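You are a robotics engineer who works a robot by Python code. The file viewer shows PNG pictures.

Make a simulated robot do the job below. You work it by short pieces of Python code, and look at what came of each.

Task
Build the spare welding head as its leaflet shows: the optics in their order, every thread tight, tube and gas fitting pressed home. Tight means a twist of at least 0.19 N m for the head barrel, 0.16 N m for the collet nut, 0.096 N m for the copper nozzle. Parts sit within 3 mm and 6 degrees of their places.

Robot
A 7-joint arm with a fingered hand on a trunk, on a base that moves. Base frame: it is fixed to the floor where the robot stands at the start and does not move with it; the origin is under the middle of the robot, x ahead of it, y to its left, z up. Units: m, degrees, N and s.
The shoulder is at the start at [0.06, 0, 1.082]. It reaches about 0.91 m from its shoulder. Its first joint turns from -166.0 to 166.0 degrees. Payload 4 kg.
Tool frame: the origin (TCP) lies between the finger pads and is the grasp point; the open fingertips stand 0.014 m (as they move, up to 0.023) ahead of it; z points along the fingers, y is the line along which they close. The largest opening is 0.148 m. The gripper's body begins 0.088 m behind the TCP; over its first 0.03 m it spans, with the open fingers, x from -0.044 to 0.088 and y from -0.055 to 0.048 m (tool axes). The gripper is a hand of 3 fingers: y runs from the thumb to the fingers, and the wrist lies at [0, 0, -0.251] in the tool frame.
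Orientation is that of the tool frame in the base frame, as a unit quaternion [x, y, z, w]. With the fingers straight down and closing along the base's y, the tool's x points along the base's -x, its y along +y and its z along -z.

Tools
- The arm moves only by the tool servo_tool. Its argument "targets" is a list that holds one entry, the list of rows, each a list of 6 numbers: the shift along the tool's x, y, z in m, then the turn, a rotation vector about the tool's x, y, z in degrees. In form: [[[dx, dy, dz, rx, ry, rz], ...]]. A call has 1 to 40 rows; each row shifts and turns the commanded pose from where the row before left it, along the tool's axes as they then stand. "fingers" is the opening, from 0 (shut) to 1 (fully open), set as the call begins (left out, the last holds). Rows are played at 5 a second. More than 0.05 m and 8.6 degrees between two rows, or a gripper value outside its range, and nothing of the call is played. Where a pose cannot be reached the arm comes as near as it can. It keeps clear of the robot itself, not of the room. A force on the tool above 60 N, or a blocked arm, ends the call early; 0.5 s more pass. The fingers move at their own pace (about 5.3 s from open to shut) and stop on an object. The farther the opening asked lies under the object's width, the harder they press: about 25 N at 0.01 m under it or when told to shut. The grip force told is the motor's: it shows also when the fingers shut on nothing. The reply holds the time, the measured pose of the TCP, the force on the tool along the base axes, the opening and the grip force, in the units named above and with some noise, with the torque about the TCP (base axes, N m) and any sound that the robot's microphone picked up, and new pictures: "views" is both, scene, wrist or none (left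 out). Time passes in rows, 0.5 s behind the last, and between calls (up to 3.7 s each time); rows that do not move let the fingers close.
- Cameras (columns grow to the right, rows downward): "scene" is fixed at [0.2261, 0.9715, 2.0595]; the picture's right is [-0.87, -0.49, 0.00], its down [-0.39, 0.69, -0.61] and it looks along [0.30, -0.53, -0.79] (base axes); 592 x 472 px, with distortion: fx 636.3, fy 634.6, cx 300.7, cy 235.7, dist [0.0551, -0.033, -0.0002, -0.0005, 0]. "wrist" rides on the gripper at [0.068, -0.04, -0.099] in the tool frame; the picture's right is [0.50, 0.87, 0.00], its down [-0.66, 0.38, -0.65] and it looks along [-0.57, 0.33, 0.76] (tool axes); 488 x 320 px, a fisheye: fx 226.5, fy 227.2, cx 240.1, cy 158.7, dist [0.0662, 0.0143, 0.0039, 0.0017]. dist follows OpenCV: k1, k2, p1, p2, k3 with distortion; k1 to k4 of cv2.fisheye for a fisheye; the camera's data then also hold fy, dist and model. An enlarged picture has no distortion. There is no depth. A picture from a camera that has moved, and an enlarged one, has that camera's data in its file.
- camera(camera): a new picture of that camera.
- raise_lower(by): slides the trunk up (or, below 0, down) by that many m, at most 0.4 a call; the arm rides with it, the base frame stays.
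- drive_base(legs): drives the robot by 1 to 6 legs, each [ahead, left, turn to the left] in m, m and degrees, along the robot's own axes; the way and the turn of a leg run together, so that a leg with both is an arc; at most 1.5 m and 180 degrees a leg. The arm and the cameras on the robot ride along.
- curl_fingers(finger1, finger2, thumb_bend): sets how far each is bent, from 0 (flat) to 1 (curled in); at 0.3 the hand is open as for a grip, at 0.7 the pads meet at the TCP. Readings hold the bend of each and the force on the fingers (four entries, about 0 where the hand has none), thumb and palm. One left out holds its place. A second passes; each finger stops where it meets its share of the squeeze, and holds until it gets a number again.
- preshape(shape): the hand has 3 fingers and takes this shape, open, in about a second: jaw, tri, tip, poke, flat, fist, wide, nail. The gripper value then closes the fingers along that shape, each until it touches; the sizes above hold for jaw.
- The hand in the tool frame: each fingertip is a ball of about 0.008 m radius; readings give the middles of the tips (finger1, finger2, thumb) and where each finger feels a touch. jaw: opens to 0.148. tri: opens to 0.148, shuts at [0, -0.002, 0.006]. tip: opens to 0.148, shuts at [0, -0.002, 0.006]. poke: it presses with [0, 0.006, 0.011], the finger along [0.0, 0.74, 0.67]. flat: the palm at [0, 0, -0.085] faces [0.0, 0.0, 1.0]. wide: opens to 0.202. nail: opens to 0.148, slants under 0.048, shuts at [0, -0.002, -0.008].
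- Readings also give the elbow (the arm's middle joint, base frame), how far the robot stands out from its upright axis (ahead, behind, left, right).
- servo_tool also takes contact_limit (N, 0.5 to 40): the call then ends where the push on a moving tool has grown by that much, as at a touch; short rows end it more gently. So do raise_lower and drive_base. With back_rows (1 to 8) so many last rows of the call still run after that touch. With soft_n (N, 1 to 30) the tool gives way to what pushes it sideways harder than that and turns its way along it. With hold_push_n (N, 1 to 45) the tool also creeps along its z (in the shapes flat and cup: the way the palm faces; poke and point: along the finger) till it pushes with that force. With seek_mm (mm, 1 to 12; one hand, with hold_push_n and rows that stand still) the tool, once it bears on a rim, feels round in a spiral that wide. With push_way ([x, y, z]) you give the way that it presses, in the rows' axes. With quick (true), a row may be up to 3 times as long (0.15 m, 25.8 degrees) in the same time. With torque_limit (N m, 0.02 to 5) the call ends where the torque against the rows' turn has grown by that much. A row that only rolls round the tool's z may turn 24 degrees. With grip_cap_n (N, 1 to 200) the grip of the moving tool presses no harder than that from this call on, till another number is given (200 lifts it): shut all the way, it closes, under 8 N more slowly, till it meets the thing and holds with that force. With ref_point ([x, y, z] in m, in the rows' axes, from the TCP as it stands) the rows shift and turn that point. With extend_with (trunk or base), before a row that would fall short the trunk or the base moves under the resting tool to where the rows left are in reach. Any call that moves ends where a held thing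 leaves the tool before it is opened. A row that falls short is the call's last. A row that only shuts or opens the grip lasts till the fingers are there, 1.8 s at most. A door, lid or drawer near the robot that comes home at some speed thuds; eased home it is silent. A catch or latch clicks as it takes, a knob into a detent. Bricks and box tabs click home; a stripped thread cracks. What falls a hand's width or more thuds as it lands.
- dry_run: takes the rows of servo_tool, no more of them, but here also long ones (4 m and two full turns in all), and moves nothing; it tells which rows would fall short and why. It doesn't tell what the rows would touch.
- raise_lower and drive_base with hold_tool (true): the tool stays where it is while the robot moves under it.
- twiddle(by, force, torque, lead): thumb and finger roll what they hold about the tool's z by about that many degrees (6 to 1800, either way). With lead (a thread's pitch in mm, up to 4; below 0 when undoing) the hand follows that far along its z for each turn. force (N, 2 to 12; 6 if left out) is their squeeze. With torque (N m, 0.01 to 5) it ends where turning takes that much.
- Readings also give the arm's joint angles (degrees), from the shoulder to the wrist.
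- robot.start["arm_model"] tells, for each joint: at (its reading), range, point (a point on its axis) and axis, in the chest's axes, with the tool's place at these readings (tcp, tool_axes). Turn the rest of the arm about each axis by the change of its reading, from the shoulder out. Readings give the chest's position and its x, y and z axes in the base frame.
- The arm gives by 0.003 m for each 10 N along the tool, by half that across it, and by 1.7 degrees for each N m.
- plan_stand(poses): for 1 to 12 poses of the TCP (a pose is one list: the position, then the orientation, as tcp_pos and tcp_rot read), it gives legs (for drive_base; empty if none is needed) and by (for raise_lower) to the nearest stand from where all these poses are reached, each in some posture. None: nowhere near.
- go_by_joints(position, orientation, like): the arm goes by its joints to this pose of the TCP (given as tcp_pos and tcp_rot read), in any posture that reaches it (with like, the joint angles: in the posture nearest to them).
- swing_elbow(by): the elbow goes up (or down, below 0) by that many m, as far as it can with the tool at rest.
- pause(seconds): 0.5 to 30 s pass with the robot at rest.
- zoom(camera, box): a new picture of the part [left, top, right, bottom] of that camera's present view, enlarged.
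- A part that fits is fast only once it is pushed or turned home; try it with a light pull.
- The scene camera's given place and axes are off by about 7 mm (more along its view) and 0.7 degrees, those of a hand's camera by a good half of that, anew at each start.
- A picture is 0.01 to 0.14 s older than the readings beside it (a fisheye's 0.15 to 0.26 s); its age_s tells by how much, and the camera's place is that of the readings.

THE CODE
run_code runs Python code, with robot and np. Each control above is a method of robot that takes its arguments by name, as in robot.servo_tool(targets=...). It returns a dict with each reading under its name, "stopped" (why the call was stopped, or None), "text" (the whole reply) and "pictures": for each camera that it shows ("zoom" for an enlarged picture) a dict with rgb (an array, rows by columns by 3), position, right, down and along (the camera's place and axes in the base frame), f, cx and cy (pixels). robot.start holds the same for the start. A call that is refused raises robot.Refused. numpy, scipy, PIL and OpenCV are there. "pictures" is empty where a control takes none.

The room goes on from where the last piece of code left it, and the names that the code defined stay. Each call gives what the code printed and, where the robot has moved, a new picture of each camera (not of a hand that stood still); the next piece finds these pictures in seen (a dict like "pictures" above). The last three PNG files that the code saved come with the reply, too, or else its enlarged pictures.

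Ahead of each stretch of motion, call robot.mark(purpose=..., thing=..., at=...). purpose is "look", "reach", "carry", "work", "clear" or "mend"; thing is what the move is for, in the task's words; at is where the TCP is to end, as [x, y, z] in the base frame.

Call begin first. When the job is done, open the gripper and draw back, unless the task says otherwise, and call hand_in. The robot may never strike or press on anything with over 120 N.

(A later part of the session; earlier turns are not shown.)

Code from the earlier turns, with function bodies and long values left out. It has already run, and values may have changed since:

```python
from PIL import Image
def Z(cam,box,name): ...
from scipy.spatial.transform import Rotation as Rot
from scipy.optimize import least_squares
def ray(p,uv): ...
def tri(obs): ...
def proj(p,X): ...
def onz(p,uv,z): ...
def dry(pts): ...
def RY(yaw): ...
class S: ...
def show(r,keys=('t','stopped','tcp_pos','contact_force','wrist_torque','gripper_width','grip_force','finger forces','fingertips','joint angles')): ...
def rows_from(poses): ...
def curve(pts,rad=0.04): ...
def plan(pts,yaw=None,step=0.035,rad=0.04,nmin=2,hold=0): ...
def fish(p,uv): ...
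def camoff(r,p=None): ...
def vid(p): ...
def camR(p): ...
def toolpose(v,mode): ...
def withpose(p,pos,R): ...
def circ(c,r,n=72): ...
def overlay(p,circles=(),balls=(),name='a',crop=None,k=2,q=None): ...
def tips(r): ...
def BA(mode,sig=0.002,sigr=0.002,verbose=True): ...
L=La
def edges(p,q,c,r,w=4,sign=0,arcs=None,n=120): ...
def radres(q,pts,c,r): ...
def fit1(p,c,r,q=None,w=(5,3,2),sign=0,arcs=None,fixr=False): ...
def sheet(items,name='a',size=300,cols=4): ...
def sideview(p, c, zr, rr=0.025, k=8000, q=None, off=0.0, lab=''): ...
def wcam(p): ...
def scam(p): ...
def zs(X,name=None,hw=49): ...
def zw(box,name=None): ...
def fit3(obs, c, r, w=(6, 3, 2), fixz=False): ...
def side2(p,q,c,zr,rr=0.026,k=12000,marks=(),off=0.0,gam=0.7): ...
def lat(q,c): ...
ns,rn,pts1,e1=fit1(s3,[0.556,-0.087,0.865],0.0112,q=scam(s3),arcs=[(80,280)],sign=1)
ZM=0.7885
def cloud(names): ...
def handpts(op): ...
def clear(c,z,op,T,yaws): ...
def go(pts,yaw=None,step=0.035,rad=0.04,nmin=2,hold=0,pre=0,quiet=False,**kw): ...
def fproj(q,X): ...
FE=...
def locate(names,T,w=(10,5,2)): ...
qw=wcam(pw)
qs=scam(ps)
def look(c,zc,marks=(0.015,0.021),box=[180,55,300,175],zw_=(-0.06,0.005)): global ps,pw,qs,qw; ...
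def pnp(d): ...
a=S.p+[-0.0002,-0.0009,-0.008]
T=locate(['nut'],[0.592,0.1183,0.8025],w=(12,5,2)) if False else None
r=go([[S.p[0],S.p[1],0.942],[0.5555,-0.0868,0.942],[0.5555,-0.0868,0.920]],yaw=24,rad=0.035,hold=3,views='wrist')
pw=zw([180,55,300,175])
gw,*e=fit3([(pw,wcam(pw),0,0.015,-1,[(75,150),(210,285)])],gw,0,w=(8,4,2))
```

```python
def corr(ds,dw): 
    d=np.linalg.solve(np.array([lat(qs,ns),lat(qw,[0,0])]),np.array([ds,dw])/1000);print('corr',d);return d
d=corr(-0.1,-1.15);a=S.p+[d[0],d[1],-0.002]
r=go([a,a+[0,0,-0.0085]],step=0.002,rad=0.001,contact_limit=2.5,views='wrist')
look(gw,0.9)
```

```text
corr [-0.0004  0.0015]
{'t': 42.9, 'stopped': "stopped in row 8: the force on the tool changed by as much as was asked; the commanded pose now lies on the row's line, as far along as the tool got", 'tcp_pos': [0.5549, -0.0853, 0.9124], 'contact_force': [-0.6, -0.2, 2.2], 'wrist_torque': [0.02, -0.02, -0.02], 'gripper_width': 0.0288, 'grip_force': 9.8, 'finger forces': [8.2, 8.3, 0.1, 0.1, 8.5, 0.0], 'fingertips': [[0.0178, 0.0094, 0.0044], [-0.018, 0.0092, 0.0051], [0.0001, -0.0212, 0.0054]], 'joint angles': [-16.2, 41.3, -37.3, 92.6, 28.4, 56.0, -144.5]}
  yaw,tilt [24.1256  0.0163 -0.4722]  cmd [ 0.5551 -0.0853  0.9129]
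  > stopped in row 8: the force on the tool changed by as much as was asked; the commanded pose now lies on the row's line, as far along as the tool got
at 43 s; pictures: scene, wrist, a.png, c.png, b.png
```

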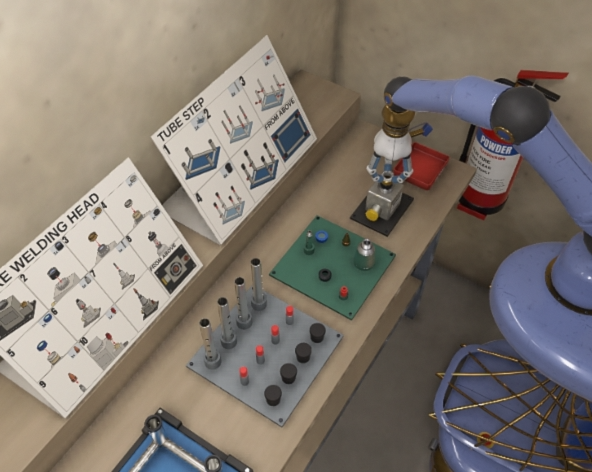

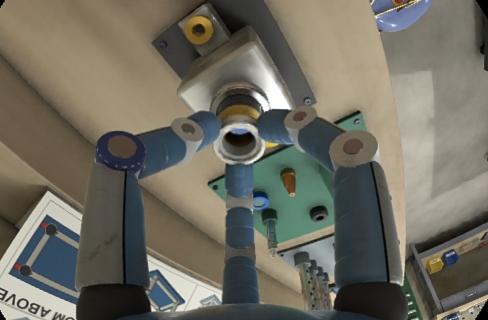

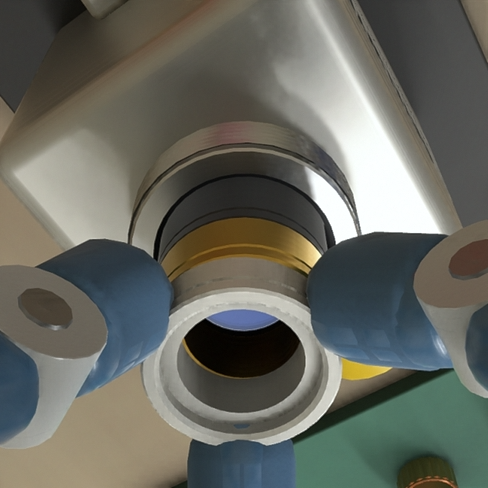

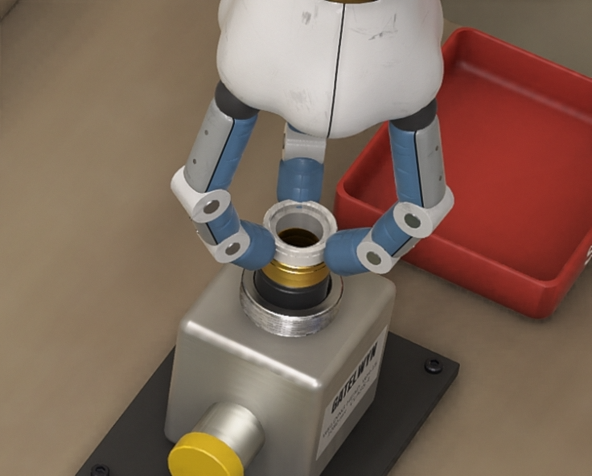

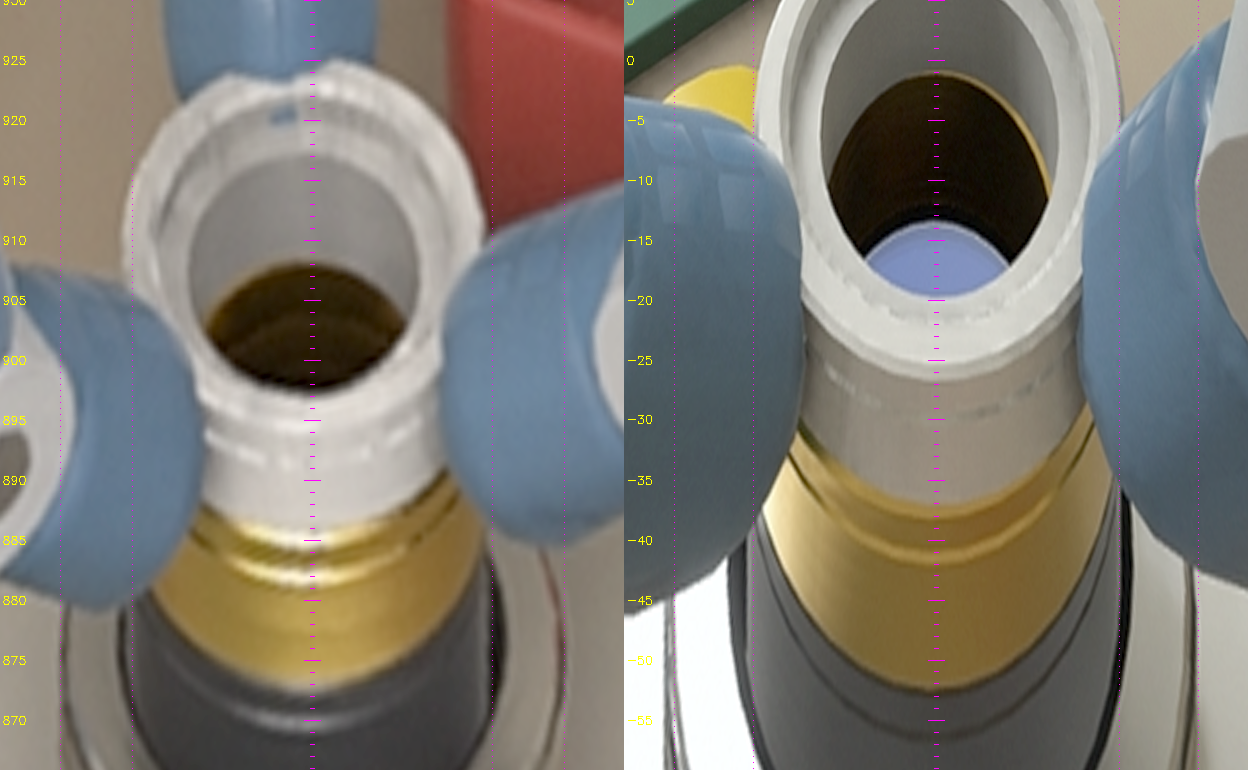

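```python
robot.mark(purpose='clear',thing='white ring (third of the optics)',at=list(map(float,S.p)))
r=robot.servo_tool(targets=[[[0]*6]],fingers=0.27)
ps=zs([0.556,-0.087,0.9]);Image.fromarray(side2(ps,scam(ps),ns,(0.865,0.93),marks=(0.015,0.021))).save('c.png')
robot.mark(purpose='reach',thing='blue window (last of the optics)',at=[0.643,0.084,0.805])
r=go([[S.p[0],S.p[1],0.945],[0.6432,0.0835,0.945],[0.6432,0.0835,0.845]],yaw=-4,rad=0.03,hold=2,views='wrist')
ps=zs([0.6453,0.0846,0.83],'b')
```

```text
{'t': 47.4, 'stopped': None, 'tcp_pos': [0.6425, 0.0831, 0.8444], 'contact_force': [-0.4, 0.0, -0.2], 'wrist_torque': [0.0, 0.0, 0.0], 'gripper_width': 0.0414, 'grip_force': 0.1, 'finger forces': [0.1, 0.1, 0.0, 0.0, 0.0, 0.0], 'fingertips': [[0.0237, 0.0144, 0.0066], [-0.0237, 0.0143, 0.0049], [-0.0001, -0.0281, 0.0054]], 'joint angles': [-27.7, 61.4, -37.8, 68.3, 37.8, 62.2, -98.6]}
  yaw,tilt [-3.8985 -0.0078  0.2291]  cmd [0.6432 0.0835 0.845 ]
  > mean force: [-0.07, 0.47, -0.06]
at 47 s; pictures: scene, wrist, c.png, b.png
```

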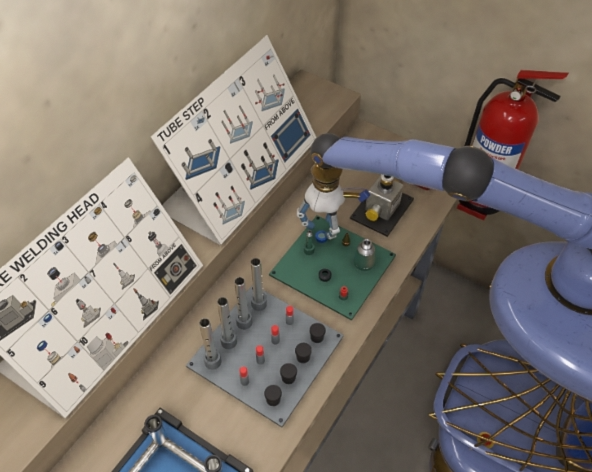

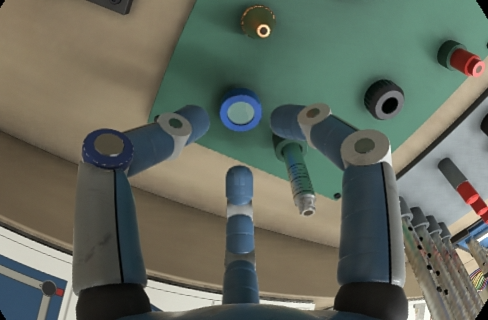

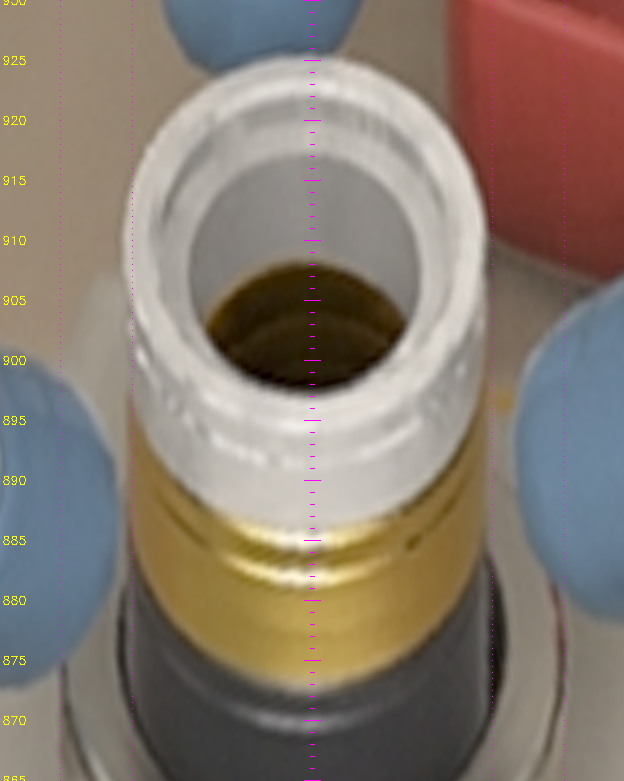

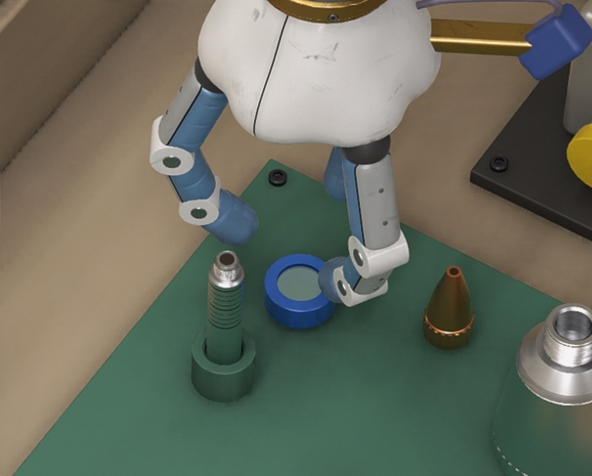

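```python
T=pnp({'noz':(263,31),'tube':(308.5,212),'nut':(390,105),'D':(337,196),'fit':(478,68)})
T=locate(['blue','nut','noz','tube'],T,w=(7,4,2))
d=np.array([0.6456,0.0846,0.8035])-T;print(d)
assert np.abs(d[:2]).max()<0.004 and -0.044<d[2]<-0.036
a=S.p+[d[0],d[1],-0.012]
r=go([a,S.p+d],step=0.012,rad=0.006)
r=robot.servo_tool(targets=[[[0]*6]*2],fingers=0.1,grip_cap_n=10);show(r)
pw=zw([185,95,295,205],'b');gw,*e=fit3([(pw,wcam(pw),0,0.015,0,[(75,150),(210,285)])],[-0.0003,0.0,-0.001],0,w=(12,5,2));print(gw,e)
```

```text
pnp [0.644  0.0832 0.8438] [ 0.4 -0.9 -0.2  0.4 -0.6  0.1  0.5 -0.  -0.4  0.8]
  blue TCP [0.644  0.0827 0.8438] r 14.95 66 0.28
  nut TCP [0.644  0.0825 0.8438] r 7.43 120 0.01
  noz TCP [0.6438 0.0829 0.8438] r 1.89 120 0.01
  tube TCP [0.6436 0.0829 0.8438] r 2.99 120 0.01
TCP [0.6439 0.0829 0.8436] res mm [0.22, 0.17, 0.15, 0.22]  true-cmd [ 0.0007 -0.0006 -0.0014]
[ 0.0017  0.0017 -0.0401]
{'t': 48.9, 'stopped': None, 'tcp_pos': [0.6439, 0.0849, 0.8044], 'contact_force': [-0.4, -0.3, 0.3], 'wrist_torque': [0.01, -0.03, -0.03], 'gripper_width': 0.0414, 'grip_force': 0.0, 'finger forces': [0.1, 0.1, 0.0, 0.1, 0.0, 0.1], 'fingertips': [[0.0237, 0.0144, 0.0066], [-0.0237, 0.0143, 0.0049], [-0.0001, -0.0281, 0.0054]], 'joint angles': [-26.6, 65.3, -35.7, 67.0, 38.6, 58.9, -98.5]}
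  yaw,tilt [-3.8983 -0.1224  0.2252]  cmd [0.6449 0.0852 0.8049]
{'t': 50.0, 'stopped': None, 'tcp_pos': [0.6437, 0.0837, 0.8047], 'contact_force': [-0.2, -0.5, 0.2], 'wrist_torque': [0.03, 0.01, -0.01], 'gripper_width': 0.026, 'grip_force': 9.8, 'finger forces': [8.9, 8.9, 0.0, 0.0, 8.9, 0.0], 'fingertips': [[0.0166, 0.0086, 0.0043], [-0.0184, 0.0121, 0.0052], [0.0004, -0.0192, 0.0047]], 'joint angles': [-26.6, 65.2, -35.7, 67.2, 38.6, 58.8, -98.6]}
  yaw,tilt [-3.8983 -0.1224  0.2252]  cmd [0.6449 0.0852 0.8049]
[ 0.0008 -0.0003  0.0012] [[43], 0.22]
at 50 s; pictures: scene, wrist, a.png, b.png
```

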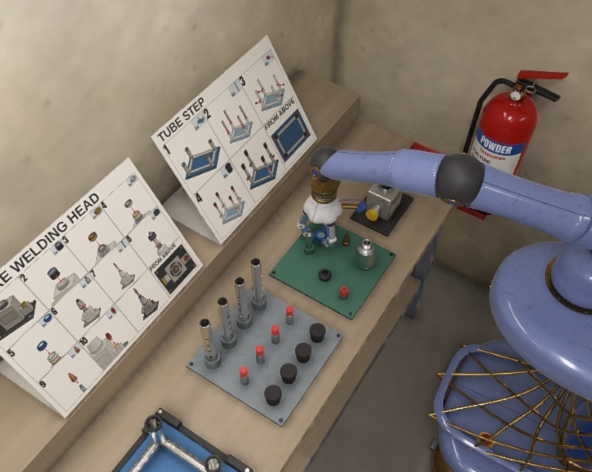

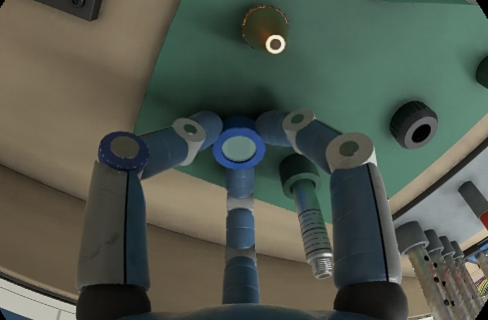

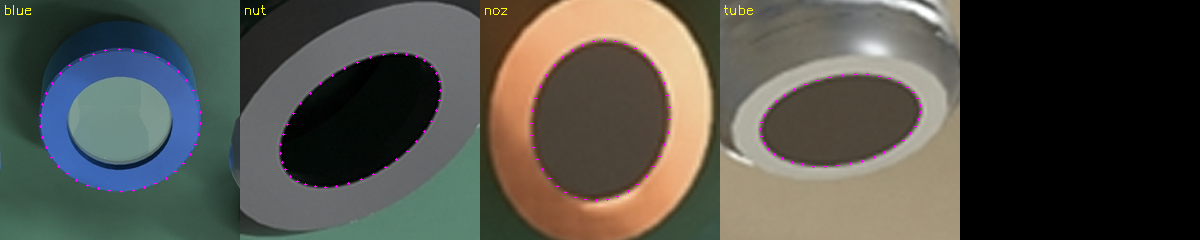

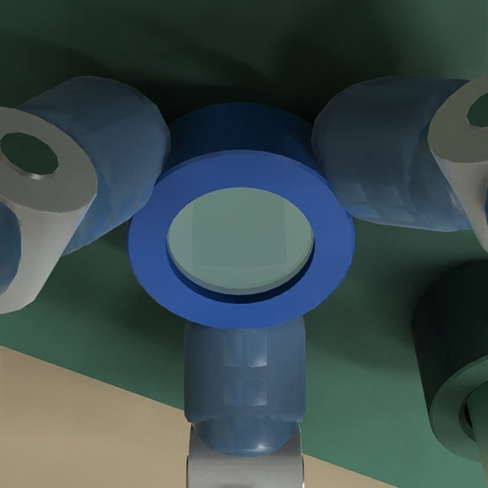

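```python
robot.mark(purpose='carry',thing='blue window (last of the optics)',at=[0.555,-0.086,0.922])
r=go([[S.p[0],S.p[1],0.953],[0.5548,-0.086,0.953],[0.5548,-0.086,0.9305]],yaw=22,rad=0.035,hold=3,views='wrist')
pw=zw([180,55,300,175]);gw,*e=fit3([(pw,wcam(pw),0,0.015,0,[(75,150),(210,285)])],Rot.from_euler('z',26,degrees=True).apply(gw),0,w=(8,4,2));print(gw,e)
look(gw,0.918)
```

```text
{'t': 53.5, 'stopped': None, 'tcp_pos': [0.5533, -0.0865, 0.9305], 'contact_force': [0.2, -0.4, 0.3], 'wrist_torque': [0.01, -0.04, -0.01], 'gripper_width': 0.026, 'grip_force': 9.6, 'finger forces': [8.9, 8.7, 0.0, 0.0, 8.9, 0.0], 'fingertips': [[0.0155, 0.0102, 0.0061], [-0.0184, 0.0104, 0.0052], [0.0004, -0.0192, 0.0047]], 'joint angles': [-16.9, 39.9, -38.7, 92.0, 27.9, 58.3, -141.9]}
  yaw,tilt [21.676   0.0695 -0.2467]  cmd [ 0.5548 -0.086   0.9305]
  > mean force: [0.19, -0.08, -0.38]
[0.0009 0.     0.0013] [[52], 0.22]
at 54 s; pictures: scene, wrist, a.png, c.png, b.png
```

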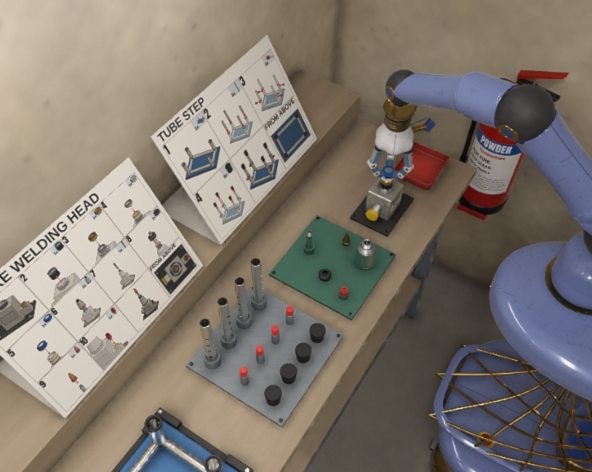

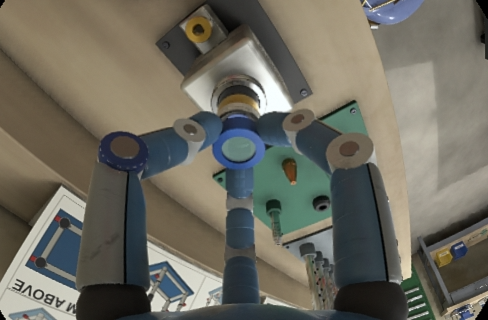

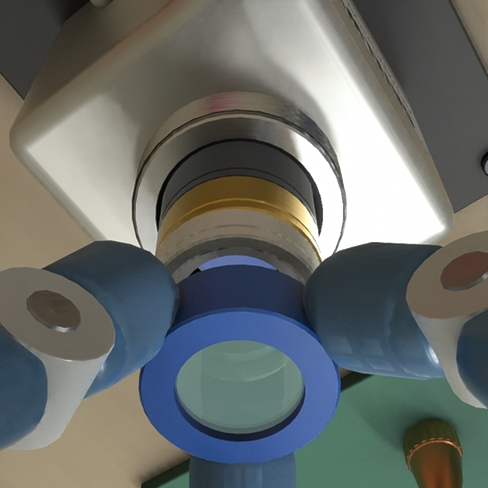

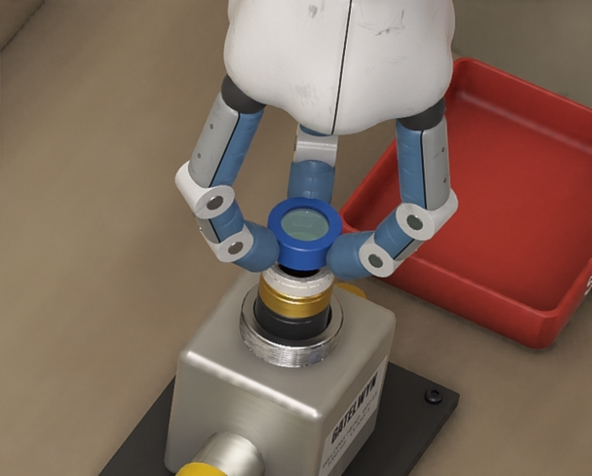

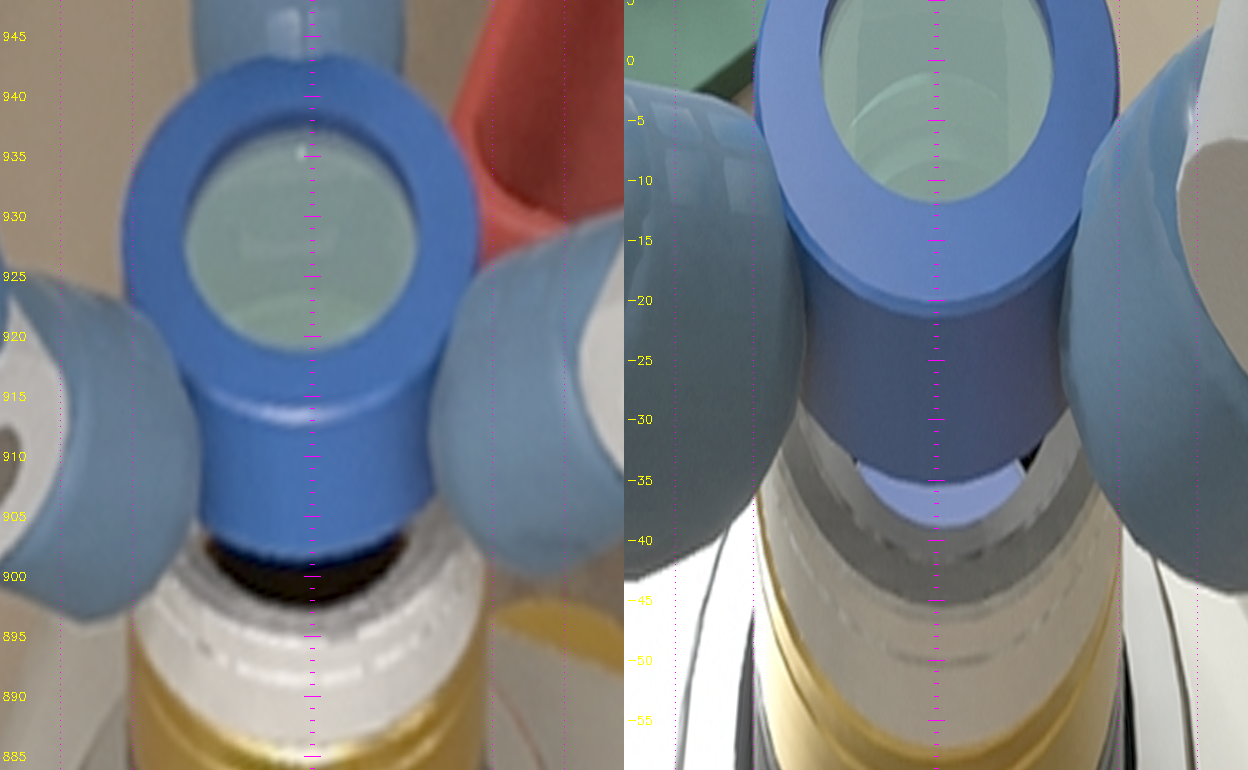

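```python
d=corr(0.45,0.15);a=S.p+[d[0],d[1],-0.002]
r=go([a,a+[0,0,-0.0078]],step=0.002,rad=0.001,contact_limit=2.5,views='wrist')
look(gw,0.908)
```

```text
corr [-0.0003 -0.0006]
{'t': 55.5, 'stopped': "stopped in row 7: the force on the tool changed by as much as was asked; the commanded pose now lies on the row's line, as far along as the tool got", 'tcp_pos': [0.5552, -0.0869, 0.9211], 'contact_force': [0.3, -0.1, 0.6], 'wrist_torque': [-0.03, -0.04, 0.01], 'gripper_width': 0.0253, 'grip_force': 9.3, 'finger forces': [9.0, 8.6, 0.0, 0.1, 8.9, 0.1], 'fingertips': [[0.0165, 0.0089, 0.0058], [-0.0184, 0.0104, 0.0052], [0.0007, -0.0207, 0.006]], 'joint angles': [-16.4, 40.6, -38.1, 92.1, 28.2, 57.3, -142.2]}
  yaw,tilt [21.676   0.0695 -0.2467]  cmd [ 0.5545 -0.0866  0.9216]
  > stopped in row 7: the force on the tool changed by as much as was asked; the commanded pose now lies on the row's line, as far along as the tool got
at 55 s; pictures: scene, wrist, a.png, c.png, b.png
```

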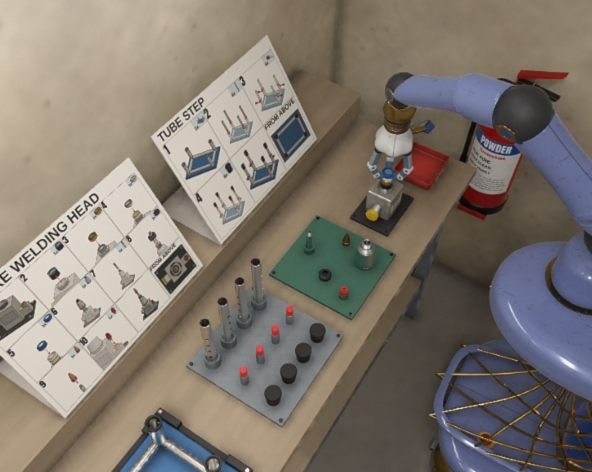

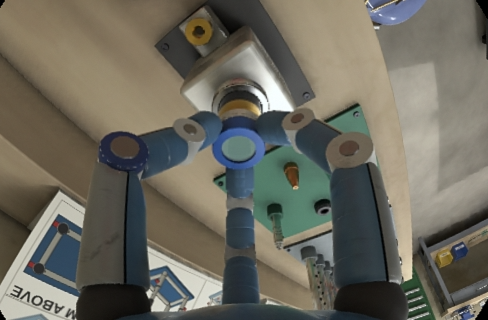

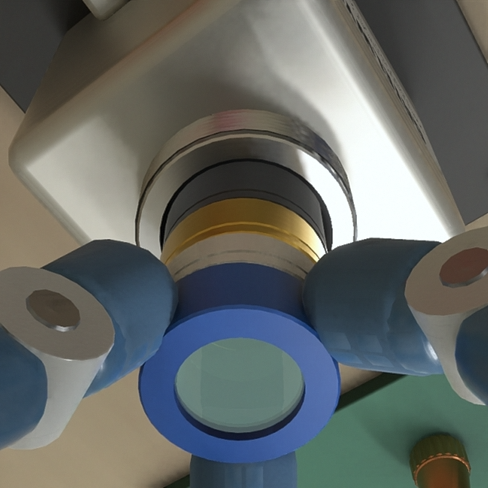

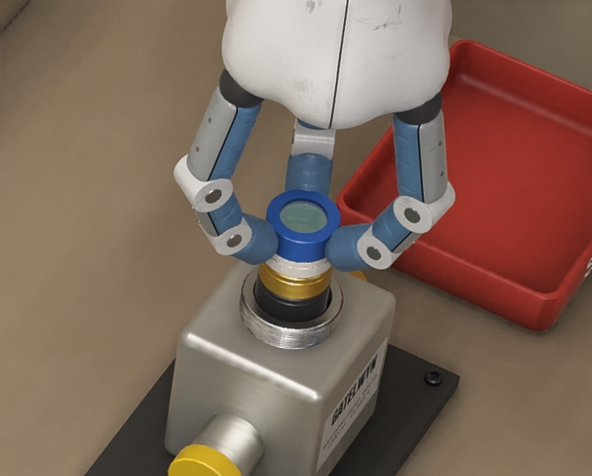

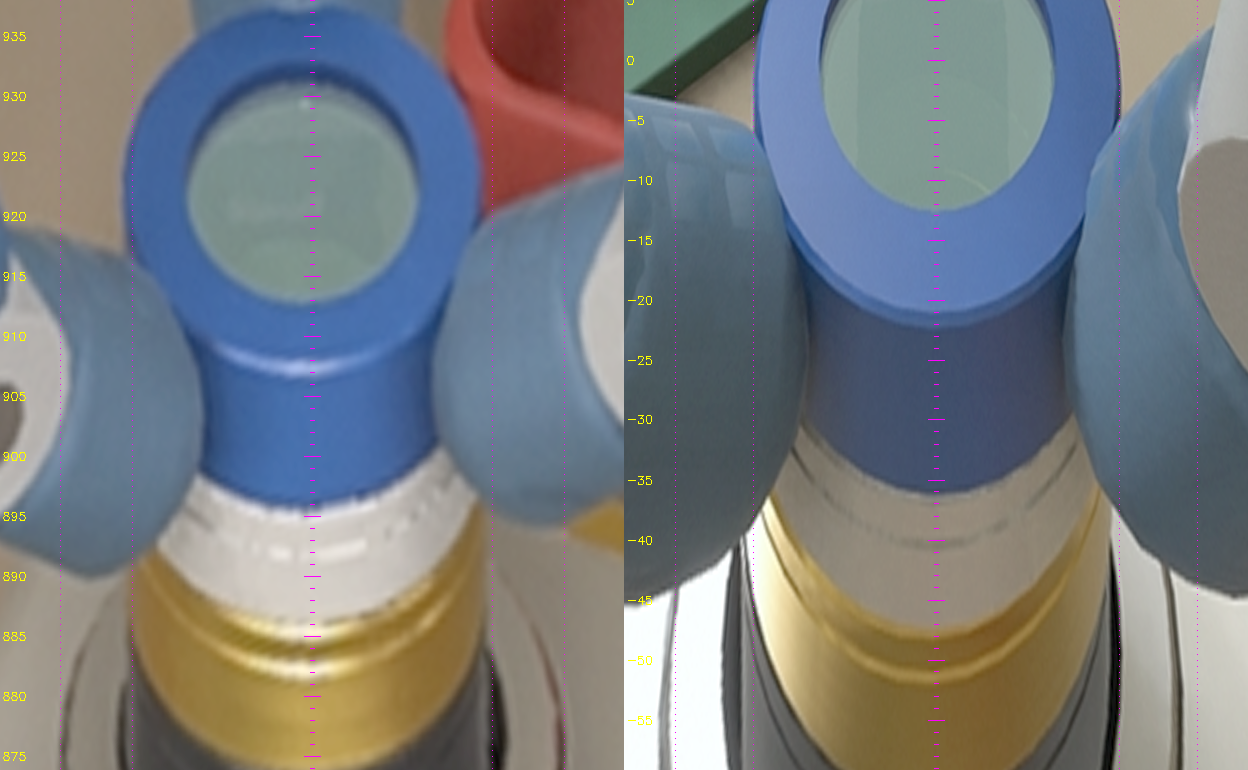

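```python
robot.mark(purpose='clear',thing='blue window (last of the optics)',at=list(map(float,S.p)))
r=robot.servo_tool(targets=[[[0]*6]],fingers=0.27)
ps=zs([0.556,-0.087,0.9]);Image.fromarray(side2(ps,scam(ps),ns,(0.85,0.945),marks=(0.015,0.021),k=9000)).save('c.png')
r_b=r; kb=[zw([180,55,300,175]),zw([150,0,240,80]),zw([270,55,370,135])]; kb_cmd=S.p.copy()
robot.mark(purpose='reach',thing='head barrel',at=[0.5195,0.097,0.82])
r=go([[S.p[0],S.p[1],0.962],[0.5195,0.097,0.95],[0.5195,0.097,0.86]],yaw=20,rad=0.025,hold=2,fingers=0.41,views='wrist')
ps=zs([0.5207,0.0974,0.85],'b')
Image.fromarray(np.hstack([k['rgb'] for k in kb])).save('a.png')
```

```text
{'t': 59.5, 'stopped': None, 'tcp_pos': [0.5167, 0.0971, 0.8598], 'contact_force': [0.6, 0.0, -0.5], 'wrist_torque': [-0.02, 0.01, 0.0], 'gripper_width': 0.0607, 'grip_force': 0.0, 'finger forces': [0.0, 0.0, 0.0, 0.1, 0.1, 0.0], 'fingertips': [[0.0334, 0.0186, 0.006], [-0.033, 0.0189, 0.0059], [-0.0002, -0.0384, 0.0059]], 'joint angles': [-37.1, 41.4, -33.4, 102.7, 30.4, 45.5, -121.9]}
  yaw,tilt [20.1488  0.0927 -0.1328]  cmd [0.5195 0.097  0.86  ]
  > mean force: [-0.21, -0.24, -0.36]
at 60 s; pictures: scene, wrist, c.png, b.png, a.png
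```

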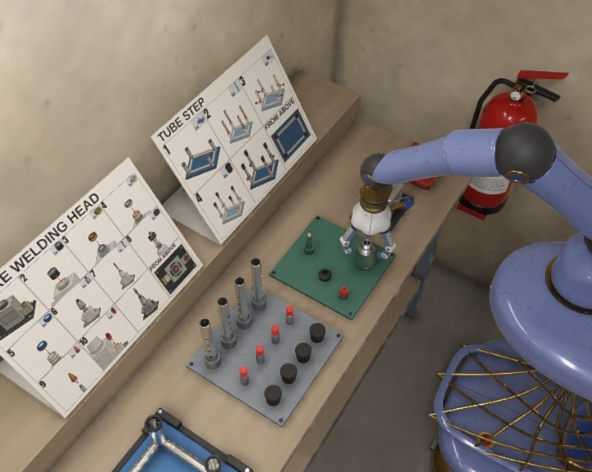

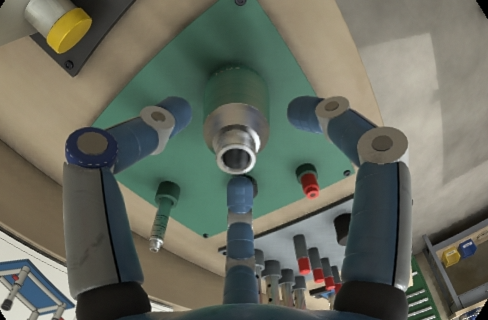

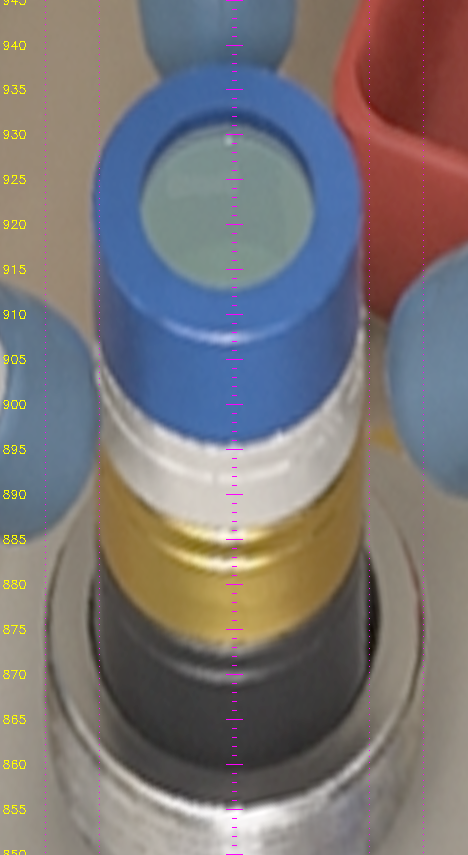

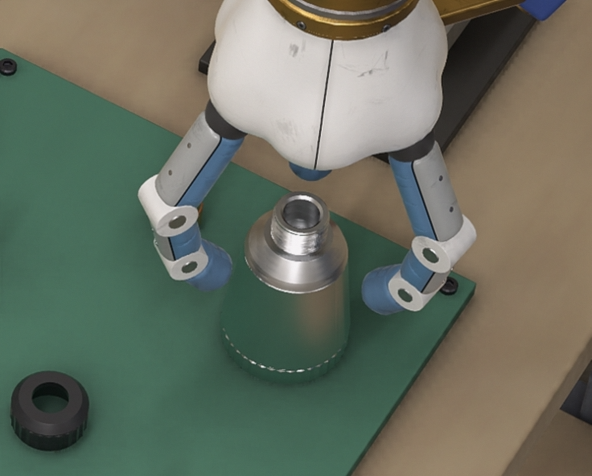

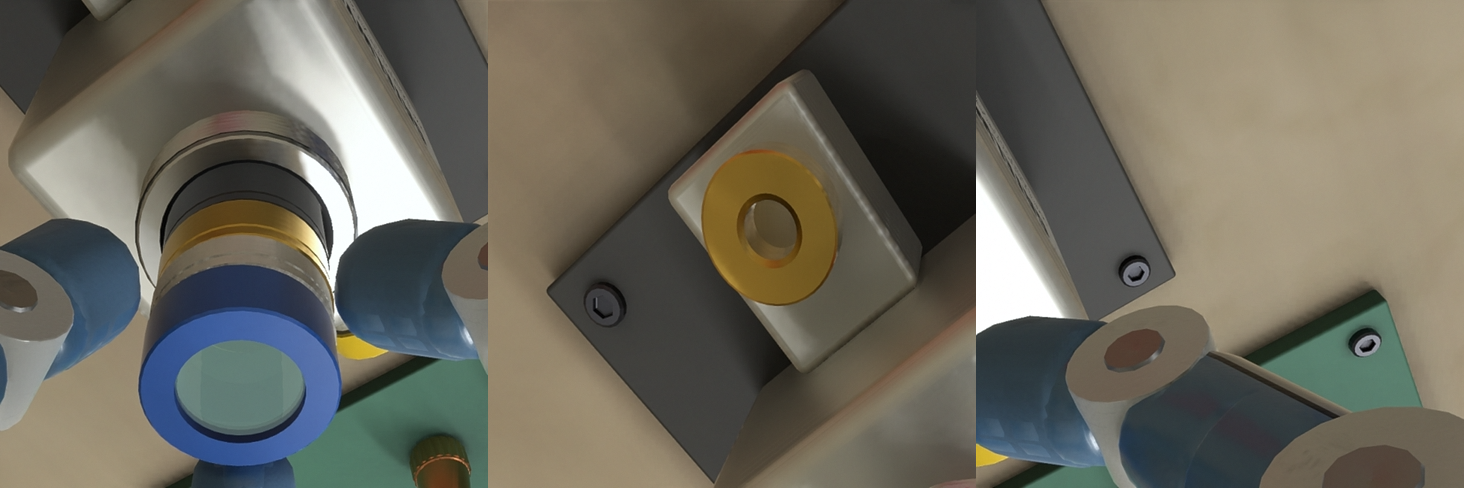

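```python
T=pnp({'D':(205.5,235),'C':(347,173),'tube':(153,249.5),'fit':(312.5,193.5),'B':(241,2)})
T=locate(['fit','tube'],T,w=(7,4,2))
pw=zw([175,55,305,185]);qw=wcam(pw)
c,rr,pts,e=fit1(pw,np.array([0.5207,0.0974,0.870])-T,0.0103,q=qw,w=(8,4,2),sign=-1,arcs=[(90,270)]);print(c,rr,e,c+T)
c2,rr2,pts,e=fit1(pw,np.array([0.5207,0.0974,0.7985])-T,0.0255,q=qw,w=(4,2),arcs=[(-70,70)],fixr=True);print(c2,rr2,e,c2+T)
overlay(pw,[(c,rr),([c[0],c[1],ZM-T[2]],0.026),([c[0],c[1],ZM+0.055-T[2]],0.02)],[],'a',q=qw)
```

```text
pnp [0.5186 0.0976 0.8601] [ 0.5  0.4 -0.7 -0.   1.6 -0.3 -0.3  1.  -0.7 -1. ]
  fit TCP [0.5187 0.0964 0.8601] r 3.0 120 0.01
  tube TCP [0.5162 0.097  0.8601] r 2.99 120 0.04
TCP [0.5194 0.0986 0.8585] res mm [0.07, 0.07]  true-cmd [-0.0001  0.0016 -0.0015]
[ 0.0012 -0.0019  0.0115] 0.010112169332162703 0.025190795839225906 [0.5206 0.0967 0.87  ]
[ 0.0012 -0.0017 -0.06  ] 0.025500000543632544 0.30798670639514936 [0.5206 0.0969 0.7985]
at 60 s; pictures: a.png
```

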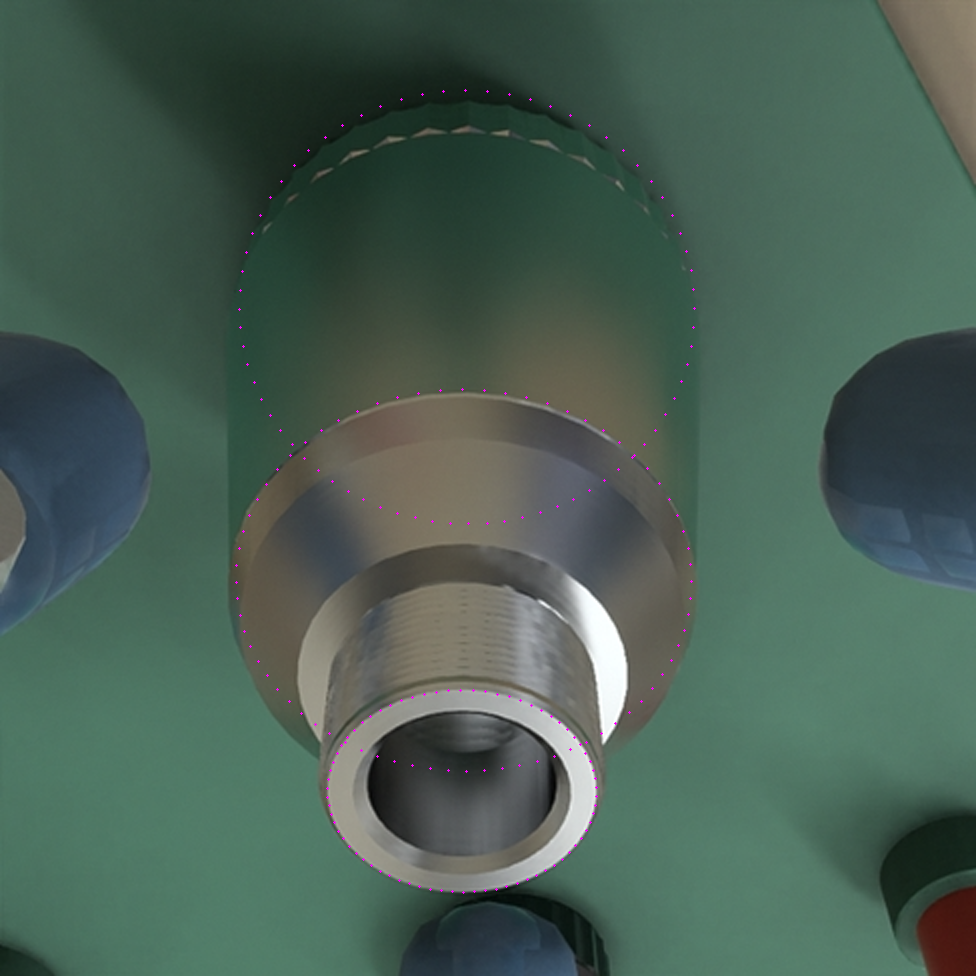

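```python
a=S.p+[0.0014,-0.0014,-0.012]
r=go([a,a+[0,0,-0.0285]],step=0.012,rad=0.006,hold=1)
def btop(c0,name=None,box=[185,150,295,260]):
    p=zw(box);q=wcam(p);c,rr,pts,e=fit1(p,c0,0.0101,q=q,w=(14,6,2),sign=-1,arcs=[(85,275)]);print('barrel top',c,round(rr*1000,2),len(pts),round(e,2))
    if name: overlay(p,[(c,rr)],[],name,q=q,k=1)
    return c
c0=btop([0,0,0.0515],'a')
r=robot.servo_tool(targets=[[[0]*6]*2],fingers=0.2,grip_cap_n=12);show(r);print(r.get('touch'))
c1=btop(c0,'b');ps=zs([0.5207,0.0974,0.83],'c')
```

```text
{'t': 61.0, 'stopped': None, 'tcp_pos': [0.5205, 0.0954, 0.819], 'contact_force': [0.7, -0.5, 0.8], 'wrist_torque': [0.03, 0.02, 0.02], 'gripper_width': 0.0607, 'grip_force': 0.1, 'finger forces': [0.0, 0.1, 0.1, 0.1, 0.0, 0.0], 'fingertips': [[0.0334, 0.0186, 0.006], [-0.033, 0.0189, 0.0059], [-0.0002, -0.0384, 0.0059]], 'joint angles': [-35.0, 46.1, -31.0, 102.4, 33.9, 41.3, -124.7]}
  yaw,tilt [20.1688  0.0928 -0.133 ]  cmd [0.5209 0.0956 0.8195]
barrel top [-0.0013 -0.0017  0.0515] 12.26 26 0.31
{'t': 62.2, 'stopped': None, 'tcp_pos': [0.5206, 0.0952, 0.8186], 'contact_force': [-0.1, -0.3, 0.5], 'wrist_torque': [0.0, 0.02, -0.02], 'gripper_width': 0.0442, 'grip_force': 11.8, 'finger forces': [9.3, 8.8, 0.1, 0.1, 8.7, 0.0], 'fingertips': [[0.0254, 0.0153, 0.0053], [-0.0261, 0.0141, 0.0043], [-0.0004, -0.0284, 0.004]], 'joint angles': [-35.0, 46.2, -30.9, 102.4, 33.9, 41.3, -124.7]}
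  yaw,tilt [20.1488  0.0927 -0.1328]  cmd [0.5209 0.0956 0.8195]
[[0.021, 0.0121, 0.0063], [-0.0215, 0.0113, 0.0057], [0.0004, -0.0229, 0.006]]
barrel top [-0.001  -0.0002  0.0515] 10.28 16 0.46
at 62 s; pictures: scene, wrist, a.png, b.png, c.png
```

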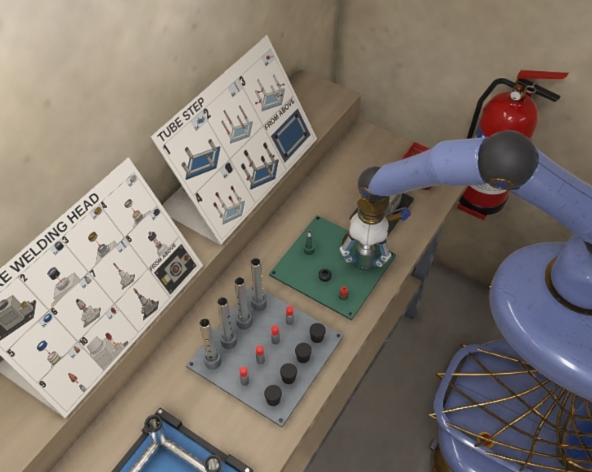

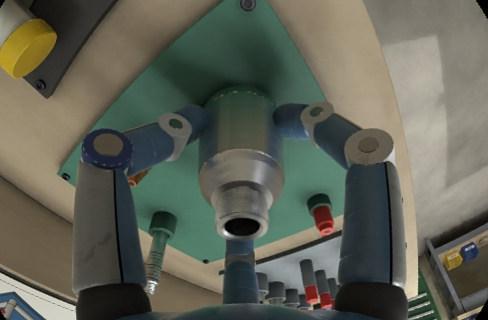

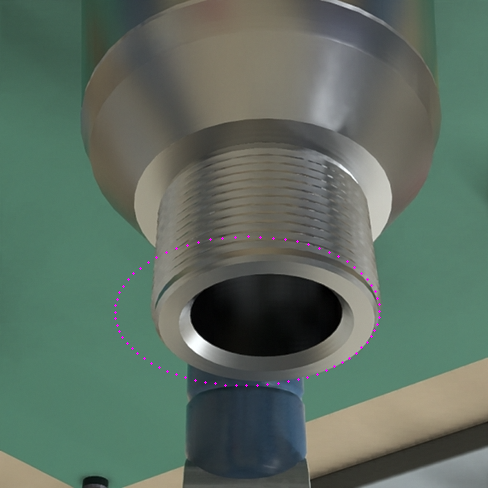

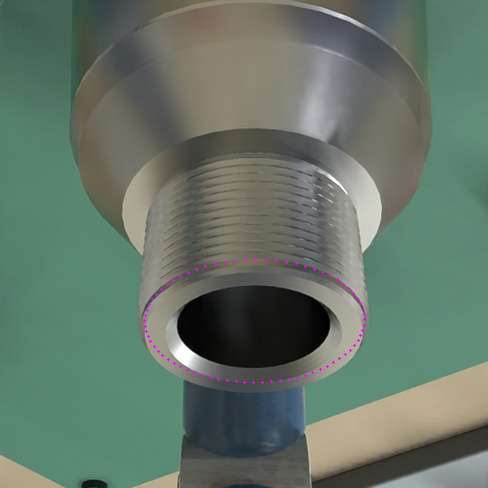

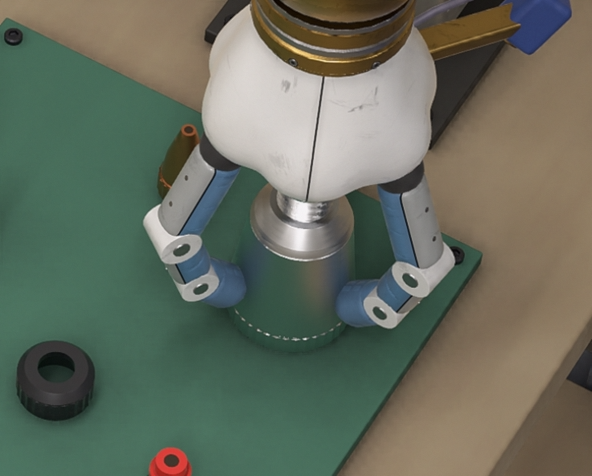

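```python
pg=zw([160,75,320,250])
robot.mark(purpose='carry',thing='head barrel',at=[0.556,-0.087,0.905])
r=go([[S.p[0],S.p[1],0.985],[0.5556,-0.0868,0.985],[0.5556,-0.0868,0.962]],yaw=24,rad=0.04,hold=3,views='wrist')
def lookb(zt,marks=(0.0105,0.015,0.02,0.026)):
    global pw,ps,qw,qs
    pw=zw([160,60,320,250],'a');ps=zs([0.556,-0.087,zt-0.015],'c');qw=wcam(pw);qs=scam(ps)
    Image.fromarray(np.hstack([side2(ps,qs,ns,(zt-0.085,zt+0.055),rr=0.032,k=8000,marks=marks)[:1110],side2(pw,qw,[0,0],(-0.085,0.055),rr=0.04,k=8000,marks=marks)[:1110]])).save('b.png')
lookb(0.961)
```

```text
{'t': 65.9, 'stopped': None, 'tcp_pos': [0.5569, -0.0861, 0.9604], 'contact_force': [-0.6, 0.5, -1.0], 'wrist_torque': [-0.01, -0.02, -0.01], 'gripper_width': 0.0442, 'grip_force': 11.8, 'finger forces': [9.3, 8.8, 0.0, 0.0, 8.5, 0.0], 'fingertips': [[0.0254, 0.0153, 0.0053], [-0.0266, 0.0144, 0.0048], [-0.0004, -0.0284, 0.004]], 'joint angles': [-16.3, 37.3, -38.4, 89.5, 25.2, 62.2, -142.3]}
  yaw,tilt [24.0134  0.     -0.    ]  cmd [ 0.5556 -0.0868  0.962 ]
  > mean force: [0.19, 0.17, -1.78]
at 66 s; pictures: scene, wrist, a.png, c.png, b.png
```

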